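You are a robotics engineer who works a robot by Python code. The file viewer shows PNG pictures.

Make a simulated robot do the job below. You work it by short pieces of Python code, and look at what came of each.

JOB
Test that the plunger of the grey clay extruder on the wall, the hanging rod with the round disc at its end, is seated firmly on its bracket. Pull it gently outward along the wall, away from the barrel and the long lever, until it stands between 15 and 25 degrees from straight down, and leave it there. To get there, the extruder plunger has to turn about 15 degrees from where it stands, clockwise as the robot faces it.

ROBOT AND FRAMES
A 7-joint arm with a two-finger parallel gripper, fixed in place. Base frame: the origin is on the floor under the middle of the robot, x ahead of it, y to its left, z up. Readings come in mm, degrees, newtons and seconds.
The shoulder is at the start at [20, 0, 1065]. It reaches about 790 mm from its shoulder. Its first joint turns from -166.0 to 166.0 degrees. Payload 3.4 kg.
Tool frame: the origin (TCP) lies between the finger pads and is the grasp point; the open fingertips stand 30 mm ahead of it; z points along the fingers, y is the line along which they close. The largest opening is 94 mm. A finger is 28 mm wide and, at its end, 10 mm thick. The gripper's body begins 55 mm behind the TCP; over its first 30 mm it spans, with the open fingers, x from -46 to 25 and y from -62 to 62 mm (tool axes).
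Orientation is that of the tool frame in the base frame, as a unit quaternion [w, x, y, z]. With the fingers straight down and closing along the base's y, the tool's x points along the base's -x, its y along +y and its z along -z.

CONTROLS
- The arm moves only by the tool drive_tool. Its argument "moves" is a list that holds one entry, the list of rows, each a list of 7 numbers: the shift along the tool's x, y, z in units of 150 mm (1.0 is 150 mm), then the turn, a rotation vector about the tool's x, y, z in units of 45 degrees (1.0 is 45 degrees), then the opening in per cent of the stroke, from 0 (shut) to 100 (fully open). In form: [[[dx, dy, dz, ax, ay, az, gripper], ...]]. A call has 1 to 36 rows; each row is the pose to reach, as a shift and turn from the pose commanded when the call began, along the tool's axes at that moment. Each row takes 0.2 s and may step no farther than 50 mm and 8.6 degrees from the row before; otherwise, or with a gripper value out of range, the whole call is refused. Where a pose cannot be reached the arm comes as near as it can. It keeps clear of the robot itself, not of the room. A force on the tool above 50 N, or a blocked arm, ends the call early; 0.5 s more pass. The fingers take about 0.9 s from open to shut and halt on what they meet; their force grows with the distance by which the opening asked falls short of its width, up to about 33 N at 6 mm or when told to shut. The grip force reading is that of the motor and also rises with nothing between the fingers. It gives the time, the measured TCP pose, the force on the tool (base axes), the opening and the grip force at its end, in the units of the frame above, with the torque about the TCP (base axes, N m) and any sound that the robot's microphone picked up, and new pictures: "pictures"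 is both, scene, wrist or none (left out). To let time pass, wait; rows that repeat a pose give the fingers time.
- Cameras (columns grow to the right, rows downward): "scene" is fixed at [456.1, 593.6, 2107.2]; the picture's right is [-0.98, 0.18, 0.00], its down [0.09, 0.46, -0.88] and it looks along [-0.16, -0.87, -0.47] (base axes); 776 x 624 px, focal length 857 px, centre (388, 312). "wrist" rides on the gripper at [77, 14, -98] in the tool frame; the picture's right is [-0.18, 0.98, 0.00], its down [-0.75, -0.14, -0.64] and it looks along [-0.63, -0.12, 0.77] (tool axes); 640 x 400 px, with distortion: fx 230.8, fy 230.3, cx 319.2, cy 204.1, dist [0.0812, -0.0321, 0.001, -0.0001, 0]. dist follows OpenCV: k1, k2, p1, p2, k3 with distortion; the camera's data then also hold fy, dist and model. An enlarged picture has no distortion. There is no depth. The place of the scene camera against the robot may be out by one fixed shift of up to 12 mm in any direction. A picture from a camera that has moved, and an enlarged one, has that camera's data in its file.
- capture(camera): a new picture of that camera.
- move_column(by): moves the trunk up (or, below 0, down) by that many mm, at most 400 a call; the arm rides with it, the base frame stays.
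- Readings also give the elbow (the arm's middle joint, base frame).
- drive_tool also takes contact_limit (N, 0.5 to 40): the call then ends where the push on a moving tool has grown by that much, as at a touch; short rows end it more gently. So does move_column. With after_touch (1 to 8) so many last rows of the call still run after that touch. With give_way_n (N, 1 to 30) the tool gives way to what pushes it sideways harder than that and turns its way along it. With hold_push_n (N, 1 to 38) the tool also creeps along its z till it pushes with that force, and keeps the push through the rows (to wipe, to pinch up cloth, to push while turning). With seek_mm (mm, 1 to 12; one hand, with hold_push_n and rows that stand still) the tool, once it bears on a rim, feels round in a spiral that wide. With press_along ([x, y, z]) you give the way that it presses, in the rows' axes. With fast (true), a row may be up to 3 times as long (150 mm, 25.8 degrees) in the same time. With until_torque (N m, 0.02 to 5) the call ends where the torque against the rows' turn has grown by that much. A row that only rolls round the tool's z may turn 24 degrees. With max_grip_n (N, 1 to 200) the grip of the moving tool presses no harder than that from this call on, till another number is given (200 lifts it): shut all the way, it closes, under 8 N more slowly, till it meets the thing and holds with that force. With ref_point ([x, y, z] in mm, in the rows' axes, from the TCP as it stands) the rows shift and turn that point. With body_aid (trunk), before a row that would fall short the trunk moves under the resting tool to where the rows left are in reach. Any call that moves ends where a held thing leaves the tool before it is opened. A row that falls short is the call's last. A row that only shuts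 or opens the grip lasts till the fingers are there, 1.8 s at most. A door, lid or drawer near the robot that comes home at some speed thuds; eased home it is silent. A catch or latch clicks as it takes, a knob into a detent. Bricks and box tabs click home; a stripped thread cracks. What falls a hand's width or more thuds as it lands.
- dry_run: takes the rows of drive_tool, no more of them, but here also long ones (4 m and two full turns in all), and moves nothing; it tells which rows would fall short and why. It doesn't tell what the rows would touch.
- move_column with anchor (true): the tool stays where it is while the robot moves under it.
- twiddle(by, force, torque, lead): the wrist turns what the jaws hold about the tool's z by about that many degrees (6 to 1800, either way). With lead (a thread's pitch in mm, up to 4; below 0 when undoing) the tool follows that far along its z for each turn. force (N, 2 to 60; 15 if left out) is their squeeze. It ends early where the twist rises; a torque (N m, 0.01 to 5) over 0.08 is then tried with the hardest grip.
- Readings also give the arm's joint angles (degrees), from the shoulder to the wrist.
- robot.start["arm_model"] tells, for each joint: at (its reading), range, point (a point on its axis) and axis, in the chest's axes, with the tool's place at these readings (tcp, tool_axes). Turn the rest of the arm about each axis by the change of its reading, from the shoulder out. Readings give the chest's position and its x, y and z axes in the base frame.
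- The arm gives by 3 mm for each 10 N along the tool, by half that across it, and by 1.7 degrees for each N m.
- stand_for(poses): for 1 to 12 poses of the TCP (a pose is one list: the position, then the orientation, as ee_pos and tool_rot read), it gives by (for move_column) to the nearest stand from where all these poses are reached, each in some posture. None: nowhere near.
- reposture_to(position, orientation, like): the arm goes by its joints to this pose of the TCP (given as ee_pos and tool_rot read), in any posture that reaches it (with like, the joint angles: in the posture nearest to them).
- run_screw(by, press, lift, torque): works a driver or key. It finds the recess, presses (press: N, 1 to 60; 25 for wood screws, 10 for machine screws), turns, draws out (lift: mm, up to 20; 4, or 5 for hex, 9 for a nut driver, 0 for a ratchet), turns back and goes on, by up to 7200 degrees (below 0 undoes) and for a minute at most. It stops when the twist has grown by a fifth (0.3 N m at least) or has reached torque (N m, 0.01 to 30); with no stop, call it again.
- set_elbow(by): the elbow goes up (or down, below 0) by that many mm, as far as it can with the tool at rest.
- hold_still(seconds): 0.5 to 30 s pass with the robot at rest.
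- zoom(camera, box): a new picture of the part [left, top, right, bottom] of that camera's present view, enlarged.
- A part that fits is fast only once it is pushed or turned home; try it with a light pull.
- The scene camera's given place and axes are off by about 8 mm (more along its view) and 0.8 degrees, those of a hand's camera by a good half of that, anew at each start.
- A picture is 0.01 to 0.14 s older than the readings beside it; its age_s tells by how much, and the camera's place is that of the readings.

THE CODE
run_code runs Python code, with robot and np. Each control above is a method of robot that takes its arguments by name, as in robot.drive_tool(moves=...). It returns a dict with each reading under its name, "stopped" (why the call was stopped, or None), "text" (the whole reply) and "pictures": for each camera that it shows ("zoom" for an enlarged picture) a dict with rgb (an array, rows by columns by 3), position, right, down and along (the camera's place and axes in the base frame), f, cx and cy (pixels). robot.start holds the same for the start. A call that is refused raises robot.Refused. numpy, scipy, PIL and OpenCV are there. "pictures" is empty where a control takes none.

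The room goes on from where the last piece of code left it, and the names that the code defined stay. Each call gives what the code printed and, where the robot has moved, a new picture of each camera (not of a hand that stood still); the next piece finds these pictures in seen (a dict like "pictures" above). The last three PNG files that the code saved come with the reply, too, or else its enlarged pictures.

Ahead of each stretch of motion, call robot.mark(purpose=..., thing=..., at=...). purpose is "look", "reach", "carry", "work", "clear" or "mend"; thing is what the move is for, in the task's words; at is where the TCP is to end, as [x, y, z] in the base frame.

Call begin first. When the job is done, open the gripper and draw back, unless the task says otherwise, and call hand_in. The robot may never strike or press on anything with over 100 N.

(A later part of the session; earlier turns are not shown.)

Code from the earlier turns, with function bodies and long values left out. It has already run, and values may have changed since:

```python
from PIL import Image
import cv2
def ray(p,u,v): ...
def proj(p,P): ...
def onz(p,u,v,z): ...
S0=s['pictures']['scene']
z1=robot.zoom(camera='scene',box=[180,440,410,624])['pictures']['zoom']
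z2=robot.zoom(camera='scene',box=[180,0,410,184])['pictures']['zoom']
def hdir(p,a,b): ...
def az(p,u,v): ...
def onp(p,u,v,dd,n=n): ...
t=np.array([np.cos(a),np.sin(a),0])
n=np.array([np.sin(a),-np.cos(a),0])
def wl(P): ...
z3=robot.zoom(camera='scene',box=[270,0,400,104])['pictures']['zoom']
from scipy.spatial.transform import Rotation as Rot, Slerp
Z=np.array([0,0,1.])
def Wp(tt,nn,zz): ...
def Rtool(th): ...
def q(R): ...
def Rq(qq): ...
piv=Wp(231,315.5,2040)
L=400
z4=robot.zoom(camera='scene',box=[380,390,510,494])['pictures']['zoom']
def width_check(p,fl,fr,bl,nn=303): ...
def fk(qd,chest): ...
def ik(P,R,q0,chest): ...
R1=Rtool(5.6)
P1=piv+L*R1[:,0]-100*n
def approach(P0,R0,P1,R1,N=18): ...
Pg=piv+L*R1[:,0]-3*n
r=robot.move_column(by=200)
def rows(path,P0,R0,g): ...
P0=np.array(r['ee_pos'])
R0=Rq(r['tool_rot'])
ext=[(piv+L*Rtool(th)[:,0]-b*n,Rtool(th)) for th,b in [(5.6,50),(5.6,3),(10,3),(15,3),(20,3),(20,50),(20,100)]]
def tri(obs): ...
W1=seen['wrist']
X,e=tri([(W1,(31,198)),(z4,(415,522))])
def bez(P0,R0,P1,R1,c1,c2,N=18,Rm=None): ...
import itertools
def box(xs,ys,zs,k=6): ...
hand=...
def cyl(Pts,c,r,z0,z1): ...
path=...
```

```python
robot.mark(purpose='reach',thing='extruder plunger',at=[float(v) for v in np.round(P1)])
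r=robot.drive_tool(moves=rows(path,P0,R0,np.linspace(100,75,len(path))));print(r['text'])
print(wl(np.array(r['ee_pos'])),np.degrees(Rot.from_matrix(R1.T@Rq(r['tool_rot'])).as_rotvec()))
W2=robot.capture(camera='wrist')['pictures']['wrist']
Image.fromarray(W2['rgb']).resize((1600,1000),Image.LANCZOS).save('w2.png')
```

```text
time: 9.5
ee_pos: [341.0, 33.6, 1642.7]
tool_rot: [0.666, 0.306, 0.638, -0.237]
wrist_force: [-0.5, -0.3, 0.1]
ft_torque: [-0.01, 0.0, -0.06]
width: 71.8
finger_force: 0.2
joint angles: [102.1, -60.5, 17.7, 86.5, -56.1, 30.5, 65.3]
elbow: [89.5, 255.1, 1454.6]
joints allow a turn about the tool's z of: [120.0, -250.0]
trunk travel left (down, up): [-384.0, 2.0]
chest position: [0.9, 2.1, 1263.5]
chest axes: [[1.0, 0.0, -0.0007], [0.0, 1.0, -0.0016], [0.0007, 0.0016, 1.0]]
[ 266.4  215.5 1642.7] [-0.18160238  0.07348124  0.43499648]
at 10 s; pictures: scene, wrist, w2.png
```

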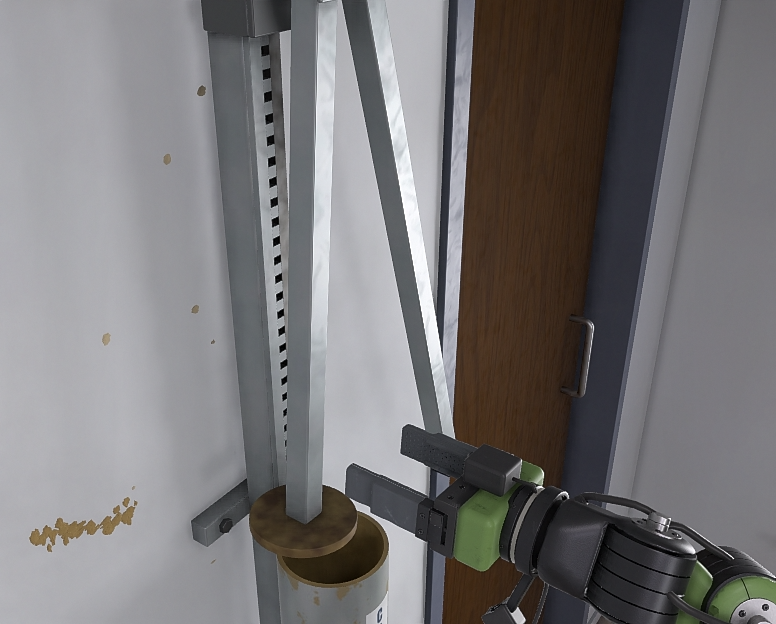

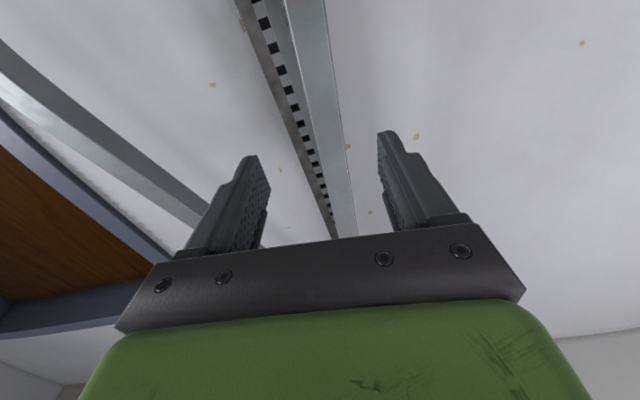

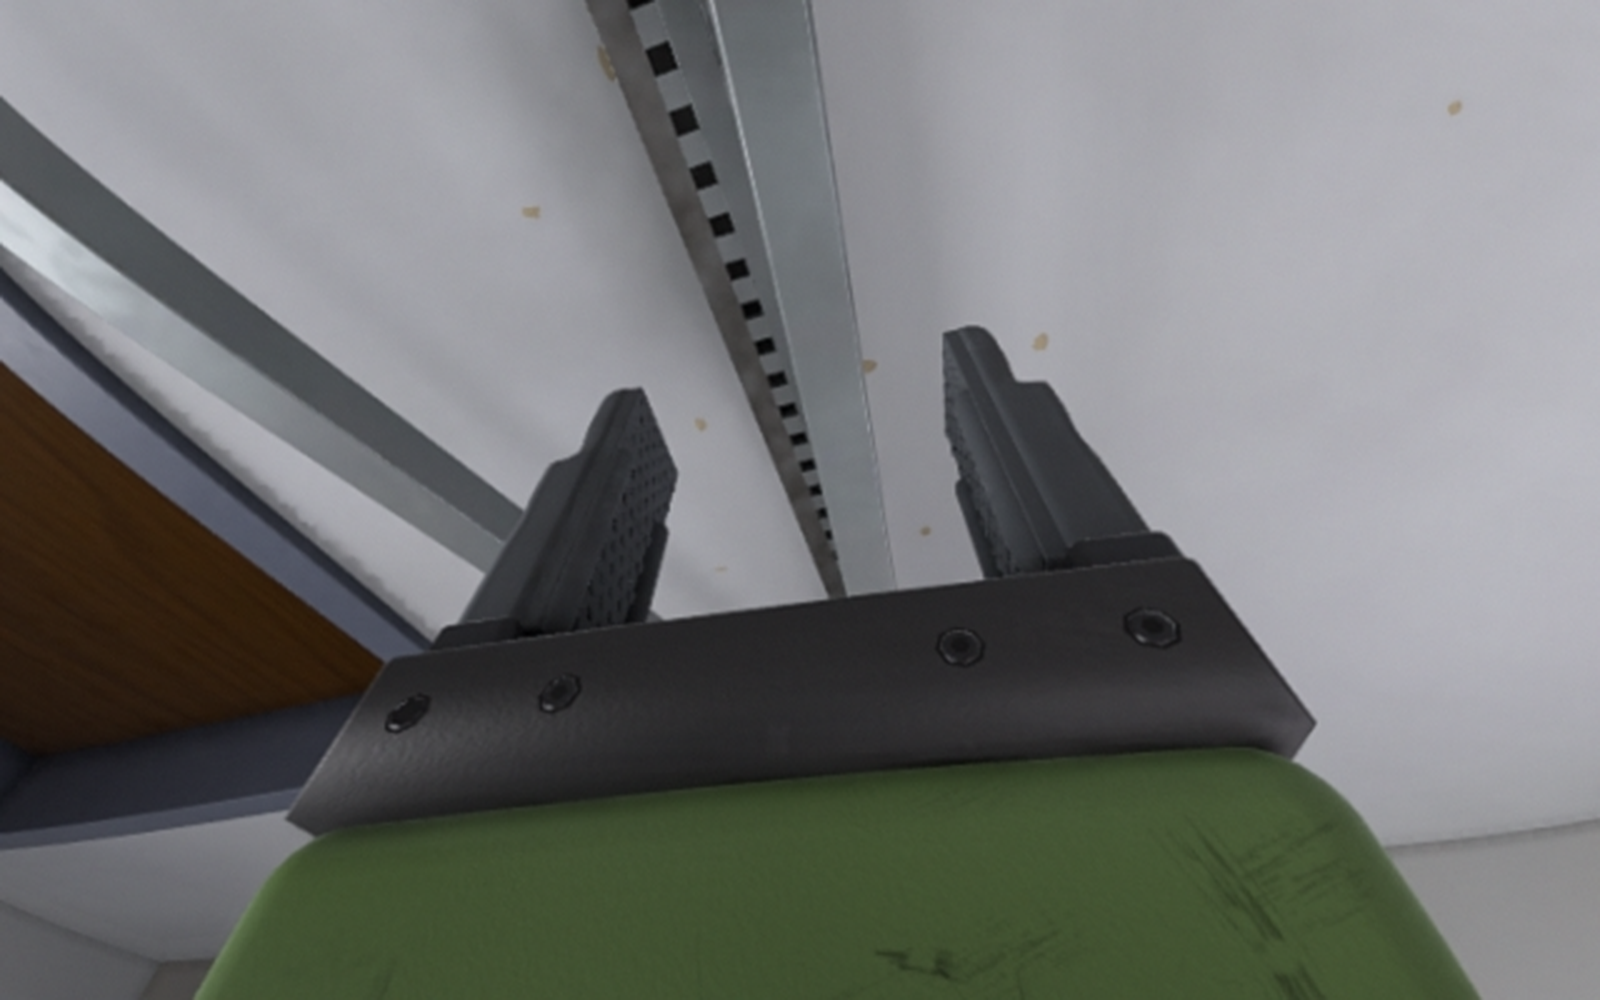

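```python
def plane(obs):
    D=np.array([ray(p,*uv) for p,uv in obs]);m=np.linalg.svd(D)[2][-1];return m,m@obs[0][0]['position']
def at_z(pl1,pl2,z): return np.linalg.solve(np.array([pl1[0],pl2[0],Z]),[pl1[1],pl2[1],z])
f=lambda u,v:((u+.5)/2.5-.5,(v+.5)/2.5-.5)
wL=plane([(W2,f(808,2)),(W2,f(897,586))]);wR=plane([(W2,f(711,2)),(W2,f(847,594))])
sL=plane([(z1,(425,288)),(z2,(464,20))]);sR=plane([(z1,(478,247)),(z2,(531,20))])
for z in (1565,1642,1800,2010): print(wl(at_z(wL,sL,z)),wl(at_z(wR,sR,z)))
for a_,b_ in [((1040,342),(167,159)),((925,531),(201,91)),((868,366),(201,91)),((1454,107),(106,339)),((1040,342),(195,309))]:
    X,e=tri([(W2,f(*a_)),(S0,b_)]);print(wl(X),e)
z5=robot.zoom(camera='scene',box=[280,400,460,545])['pictures']['zoom']
Pc=np.array(r['ee_pos']);Rc=Rq(r['tool_rot'])
im=z5['rgb'].copy()
for x in (-14,14):
  for y in (-35.9,35.9):
    uv=proj(z5,Pc+Rc@[x,y,30]);print(x,y,uv);cv2.circle(im,tuple(int(round(v)) for v in uv),3,(255,0,0),-1)
Image.fromarray(im).save('z5.png')
im=cv2.resize(W2['rgb'],(1600,1000),interpolation=cv2.INTER_CUBIC)
for x in (-14,14):
  for y in (-35.9,35.9):
    uv=proj(W2,Pc+Rc@[x,y,30])*2.5;cv2.circle(im,tuple(int(round(v)) for v in uv),3,(255,0,0),-1)
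Image.fromarray(im[200:700,450:1200]).save('w2b.png')
```

```text
[ 290.9  301.9 1565. ] [ 268.9  301.1 1565. ]
[ 285.1  300.4 1642. ] [ 262.7  300.  1642. ]
[ 273.1  297.5 1800. ] [ 249.9  297.8 1800. ]
[ 257.2  293.6 2010. ] [ 232.9  294.9 2010. ]
[ 338.3  453.8 1824.7] [83.6, 83.6]
[ 271.6  447.5 1915.9] [36.9, 36.9]
[ 229.3  534.9 1852.2] [85.1, 85.1]
[ 448.8  374.7 1722. ] [80.4, 80.4]
[ 342.7  394.8 1748.7] [37.9, 37.9]
-14 -35.9 [495.24266381 153.9636104 ]
-14 35.9 [285.46204349 305.70177778]
14 -35.9 [486.9337863  269.44895609]
14 35.9 [279.7163133  427.81234896]
at 10 s; pictures: z5.png, w2b.png
```

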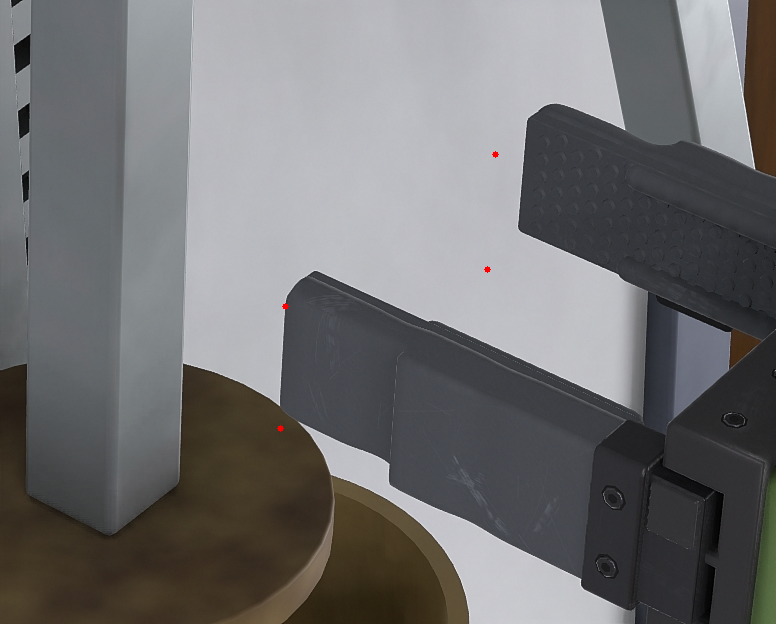

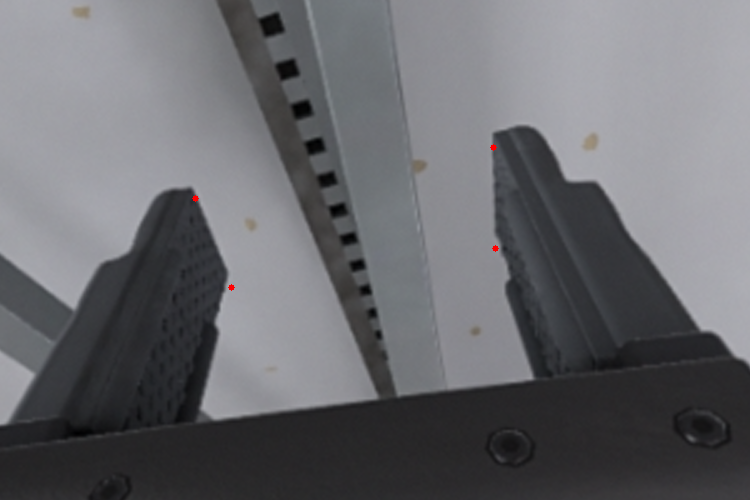

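```python
dist=(Pc+Rc@[0,0,30]-S0['position'])@S0['along']
shift=-(33*S0['right']-37*S0['down'])*dist/z5['f'];print(shift)
def cor(p): p=dict(p);p['position']=p['position']+shift;return p
c1_,c2_,cS,c5=cor(z1),cor(z2),cor(S0),cor(z5)
sL=plane([(c1_,(425,288)),(c2_,(464,20))]);sR=plane([(c1_,(478,247)),(c2_,(531,20))])
for z in (1565,1642,1800,2010): print(wl(at_z(wL,sL,z)),wl(at_z(wR,sR,z)))
wk=plane([(W2,f(661,58)),(W2,f(737,270)),(W2,f(807,465))]);sk=plane([(c2_,(288,170)),(c2_,(310,545)),(cS,(283.5,364))])
for z in (1642,1800,2010): print('rack',wl(at_z(wk,sk,z)))
for a_,b_ in [((925,531),(167,159)),((868,366),(195,309)),((1040,342),(106,339))]:
    X,e=tri([(W2,f(*a_)),(cS,b_)]);print('wall',wl(X),e)
print('disc top',wl(onp(c1_,425,288,309,n)),'bracket',wl(onp(cor(z3),305,18,305,n)))
```

```text
[ 7.13015826  2.20233953 -6.53174426]
[ 291.1  310.  1565. ] [ 268.   309.8 1565. ]
[ 285.2  308.6 1642. ] [ 261.8  308.7 1642. ]
[ 273.3  305.6 1800. ] [ 249.   306.5 1800. ]
[ 257.4  301.7 2010. ] [ 232.   303.6 2010. ]
rack [ 240.8  372.6 1642. ]
rack [ 242.3  369.6 1800. ]
rack [ 244.3  365.5 2010. ]
wall [ 293.9  441.9 1877.8] [3.9, 3.9]
wall [ 281.7  442.  1733. ] [2.9, 2.9]
wall [ 379.5  441.5 1747.3] [2.9, 2.9]
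disc top [ 293.2  309.  1555.4] bracket [ 249.4  305.  2008.1]
at 10 s; pictures: none, as the robot has not moved
```

```python
Pg=Wp(274,318,1642);Rg=Rtool(5.0)
def line(Pa,Ra,Pb,Rb,N):
    sl=Slerp([0,1],Rot.from_matrix([Ra,Rb]));o=[]
    for i in range(1,N+1):
        u=i/N;u=0.4*u+0.6*(3*u*u-2*u**3);u=min(u,1);o.append((Pa+(Pb-Pa)*u,sl(u).as_matrix()))
    return o
path=line(Pc,Rc,Pg,Rg,7)
L=392;piv=Pg-L*Rg[:,0]
ext=[(piv+L*Rtool(th)[:,0]-b*n,Rtool(th)) for th,b in [(10,0),(15,0),(20,0),(20,50),(20,100),(20,130)]]
d=robot.dry_run(moves=rows(path+ext,Pc,Rc,75))['text'];print(d)
if 'every row' in d:
    robot.mark(purpose='reach',thing='extruder plunger',at=[float(v) for v in np.round(Pg)])
    r=robot.drive_tool(moves=rows(path,Pc,Rc,np.linspace(75,55,7)));print(r['text'])
    print(wl(np.array(r['ee_pos'])),np.degrees(Rot.from_matrix(Rg.T@Rq(r['tool_rot'])).as_rotvec()))
```

```text
every row is in reach
time: 11.5
ee_pos: [419.9, -33.5, 1642.3]
tool_rot: [0.663, 0.3, 0.639, -0.249]
wrist_force: [0.4, -0.9, 0.0]
ft_torque: [0.0, 0.02, 0.02]
width: 52.3
finger_force: 0.0
joint angles: [117.0, -56.2, 29.8, 81.8, -51.5, 20.6, 66.0]
elbow: [149.4, 216.6, 1467.9]
joints allow a turn about the tool's z of: [160.0, -250.0]
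trunk travel left (down, up): [-384.0, 2.0]
chest position: [2.3, 1.1, 1264.6]
chest axes: [[1.0, 0.0, -0.0011], [0.0, 1.0, -0.0015], [0.0011, 0.0015, 1.0]]
[ 275.5  318.7 1642.3] [ 0.31705252 -0.21335062 -0.43570825]
at 12 s; pictures: scene, wrist
```

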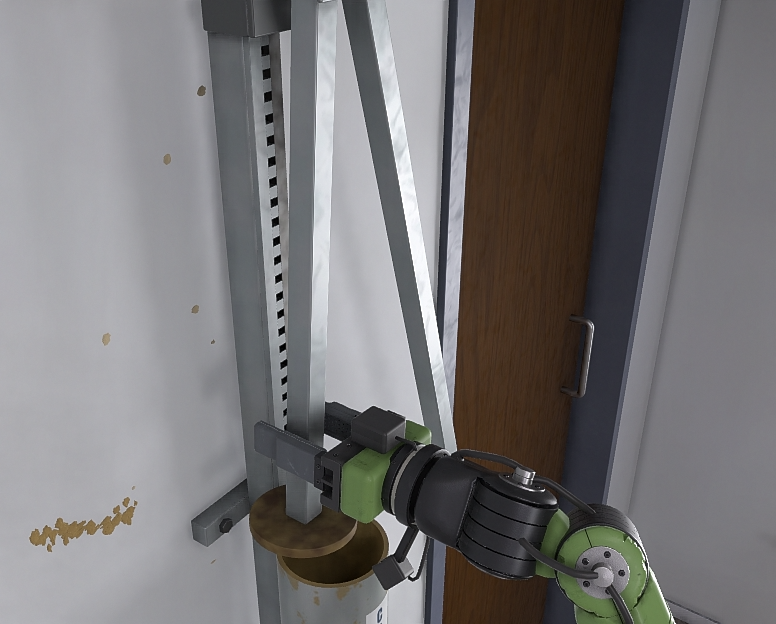

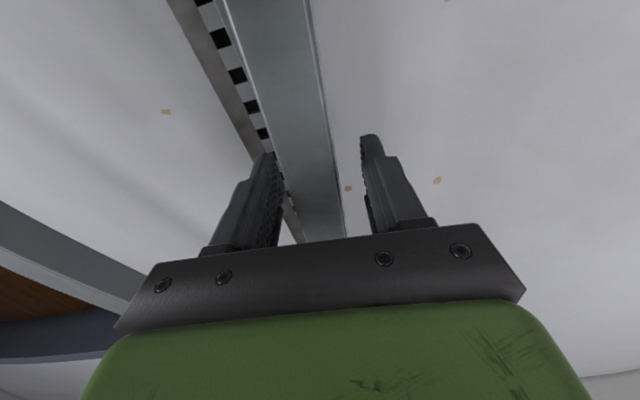

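```python
W3=seen['wrist']
r=robot.drive_tool(moves=[[[0,0,0,0,0,0,0]]],max_grip_n=25);print(r['text'])
print(wl(np.array(r['ee_pos'])),np.degrees(Rot.from_matrix(Rg.T@Rq(r['tool_rot'])).as_rotvec()))
```

```text
time: 13.0
ee_pos: [418.6, -33.0, 1643.0]
tool_rot: [0.663, 0.301, 0.64, -0.246]
wrist_force: [-0.7, -1.4, 0.4]
mean force: [-0.38, -0.08, 0.08]
ft_torque: [0.02, -0.02, 0.05]
width: 29.5
finger_force: 23.7
joint angles: [116.8, -56.0, 29.8, 81.9, -51.5, 20.7, 66.1]
elbow: [147.4, 215.3, 1469.5]
joints allow a turn about the tool's z of: [160.0, -250.0]
trunk travel left (down, up): [-384.0, 2.0]
chest position: [2.0, 0.8, 1264.6]
chest axes: [[1.0, 0.0, -0.0009], [0.0, 1.0, -0.0012], [0.0009, 0.0012, 1.0]]
[ 274.9  317.4 1643. ] [ 0.14512864 -0.00581289 -0.16870816]
at 13 s; pictures: scene, wrist
```

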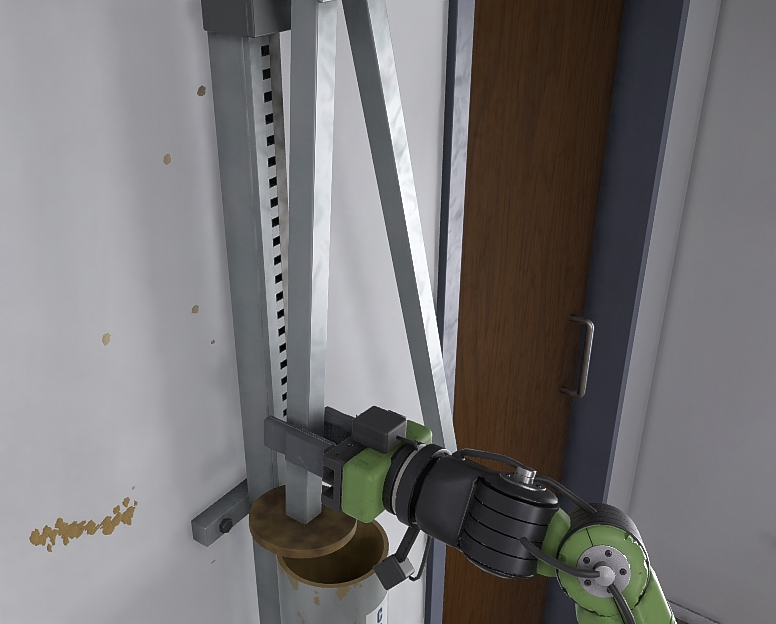

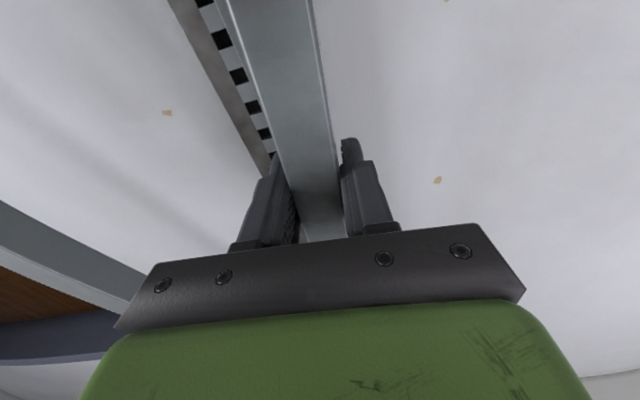

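```python
Pa=np.array(r['ee_pos'])
arc=[]
N=16
for i in range(1,N+1):
    u=i/N;u=0.6*u+0.4*(3*u*u-2*u**3);th=5+15*u
    arc.append((piv+L*Rtool(th)[:,0],Rtool(th)))
robot.mark(purpose='work',thing='extruder plunger',at=[float(v) for v in np.round(arc[-1][0])])
r=robot.drive_tool(moves=rows(arc,Pg,Rg,0),contact_limit=22);print(r['text'])
print(wl(np.array(r['ee_pos'])),wl(arc[-1][0]),np.degrees(Rot.from_matrix(Rg.T@Rq(r['tool_rot'])).as_rotvec()),'F',wl(np.array(r['wrist_force'])))
```

```text
time: 17.7
ee_pos: [489.7, 34.9, 1664.3]
tool_rot: [0.69, 0.382, 0.595, -0.158]
wrist_force: [-5.0, -2.4, -2.6]
ft_torque: [-0.05, -0.13, 0.05]
width: 29.5
finger_force: 22.7
joint angles: [122.3, -47.1, 54.3, 46.8, -39.8, 46.6, 92.6]
elbow: [163.5, 173.6, 1499.0]
joints allow a turn about the tool's z of: [160.0, -290.0]
trunk travel left (down, up): [-384.0, 2.0]
chest position: [0.4, 0.9, 1264.4]
chest axes: [[1.0, 0.0, -0.0002], [0.0, 1.0, -0.0009], [0.0002, 0.0009, 1.0]]
[ 373.2  319.  1664.3] [ 373.9  318.  1664.1] [ 0.1808512  -0.10529566 14.80347124] F [-5.2 -1.8 -2.6]
at 18 s; pictures: scene, wrist
```

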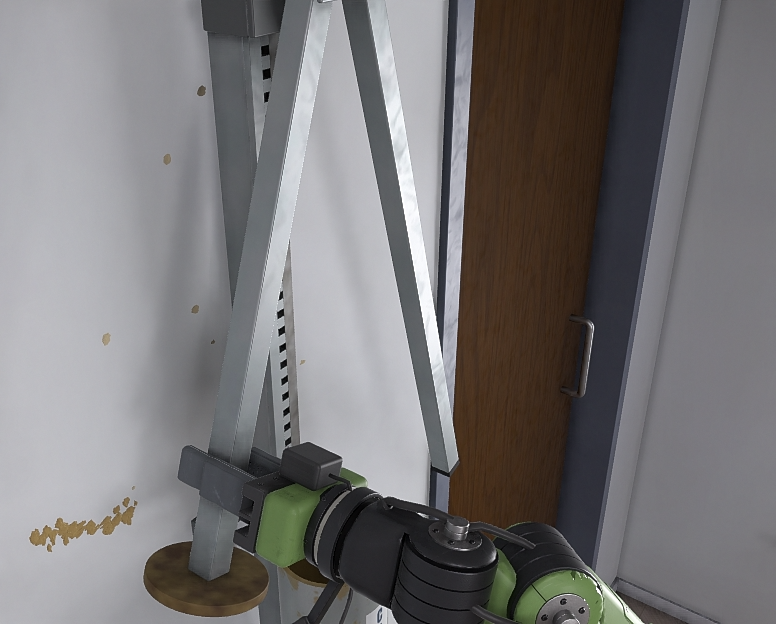

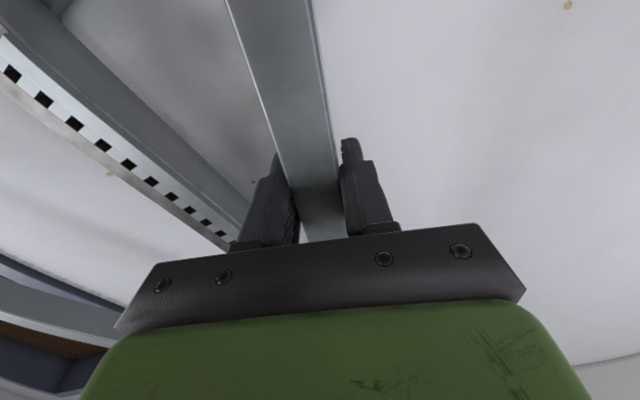

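```python
def ang(p,a_,b_):
    A=onp(cor(p),*a_,308,n);Bq=onp(cor(p),*b_,308,n);d=A-Bq;return np.degrees(np.arctan2(d@t,-d[2]))
th=ang(seen['scene'],(209,580),(310,4));print('angle',th,'start',ang(S0,(306,524),(318,5)))
if 17.5<th<22.5:
    robot.mark(purpose='clear',thing='extruder plunger',at=[float(v) for v in np.round(arc[-1][0]-115*n)])
    r=robot.drive_tool(moves=[[[0,0,0,0,0,0,60]]]);print(r['text'])
```

```text
angle 20.30079016917955 start 5.7155682834302945
time: 19.5
ee_pos: [490.2, 34.6, 1664.5]
tool_rot: [0.69, 0.381, 0.595, -0.156]
wrist_force: [0.5, -0.8, -0.3]
mean force: [-0.92, -0.34, 0.0]
ft_torque: [0.0, 0.01, 0.0]
width: 56.7
finger_force: 0.0
joint angles: [121.9, -47.2, 53.6, 47.8, -39.9, 45.7, 92.3]
elbow: [162.7, 173.5, 1497.0]
joints allow a turn about the tool's z of: [170.0, -290.0]
trunk travel left (down, up): [-384.0, 1.0]
chest position: [1.4, 2.6, 1263.9]
chest axes: [[1.0, 0.0, -0.0011], [0.0, 1.0, -0.0015], [0.0011, 0.0015, 1.0]]
at 19 s; pictures: scene, wrist
```

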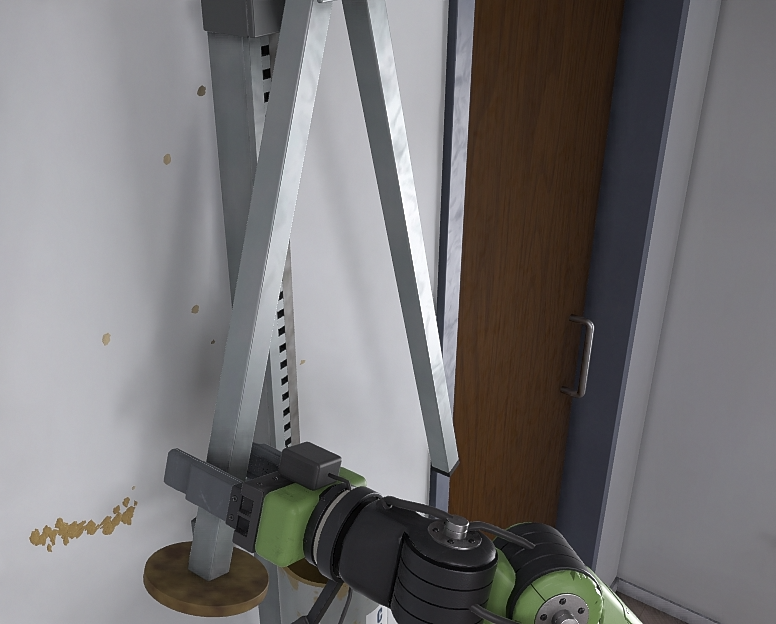

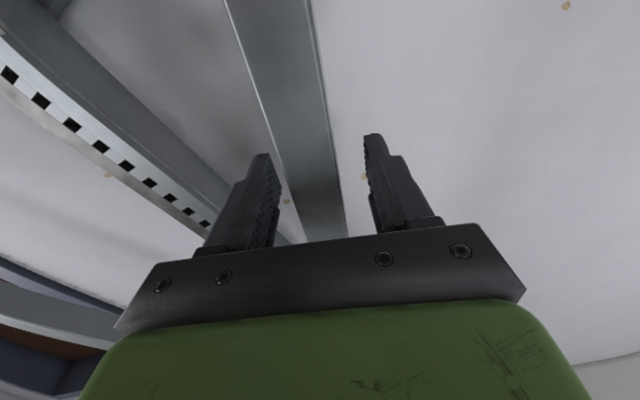

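```python
Sb=seen['scene']
Pe,Re=arc[-1]
path=line(Pe,Re,Pe-130*n,Re,7)
mv=rows(path,Pe,Re,np.linspace(66,100,7))
d=robot.dry_run(moves=mv)['text'];print(d)
if 'every row' in d:
    robot.mark(purpose='clear',thing='extruder plunger',at=[float(v) for v in np.round(path[-1][0])])
    r=robot.drive_tool(moves=mv);print(r['text'])
    Sf=robot.capture(camera='scene')['pictures']['scene']
    def sh(a_,b_,bx):
        l,tp,rr,bt=bx
        m=cv2.matchTemplate(b_['rgb'][tp-6:bt+6,l-6:rr+6],a_['rgb'][tp:bt,l:rr],cv2.TM_CCOEFF_NORMED);_,v,_,loc=cv2.minMaxLoc(m);return round(v,3),(loc[0]-6,loc[1]-6)
    print('disc shift px',sh(Sb,Sf,(135,540,240,616)),'lever shift px',sh(S0,Sf,(360,150,440,380)))
```

```text
every row is in reach
time: 21.2
ee_pos: [398.4, 131.2, 1665.1]
tool_rot: [0.691, 0.379, 0.595, -0.158]
wrist_force: [-0.4, 1.3, -0.2]
ft_torque: [-0.02, 0.03, -0.01]
width: 93.9
finger_force: 0.0
joint angles: [101.5, -50.8, 44.3, 51.9, -41.3, 58.6, 91.9]
elbow: [90.9, 221.6, 1489.6]
joints allow a turn about the tool's z of: [170.0, -290.0]
trunk travel left (down, up): [-384.0, 1.0]
chest position: [0.2, 3.0, 1263.5]
chest axes: [[1.0, 0.0, -0.0006], [0.0, 1.0, -0.002], [0.0006, 0.002, 1.0]]
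disc shift px (0.991, (0, 0)) lever shift px (0.998, (0, 0))
at 21 s; pictures: scene, wrist
```

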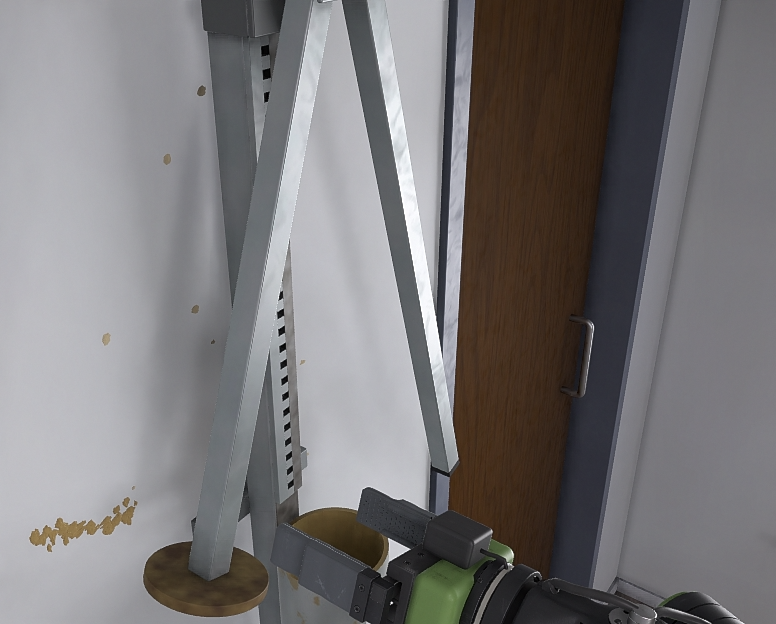

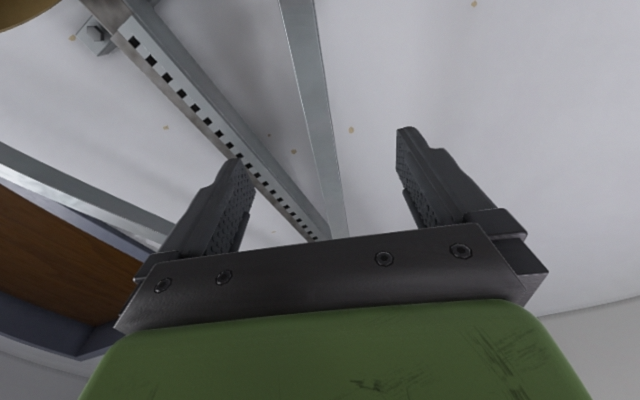

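Request:
hand_in()

```text
Handed in.
```

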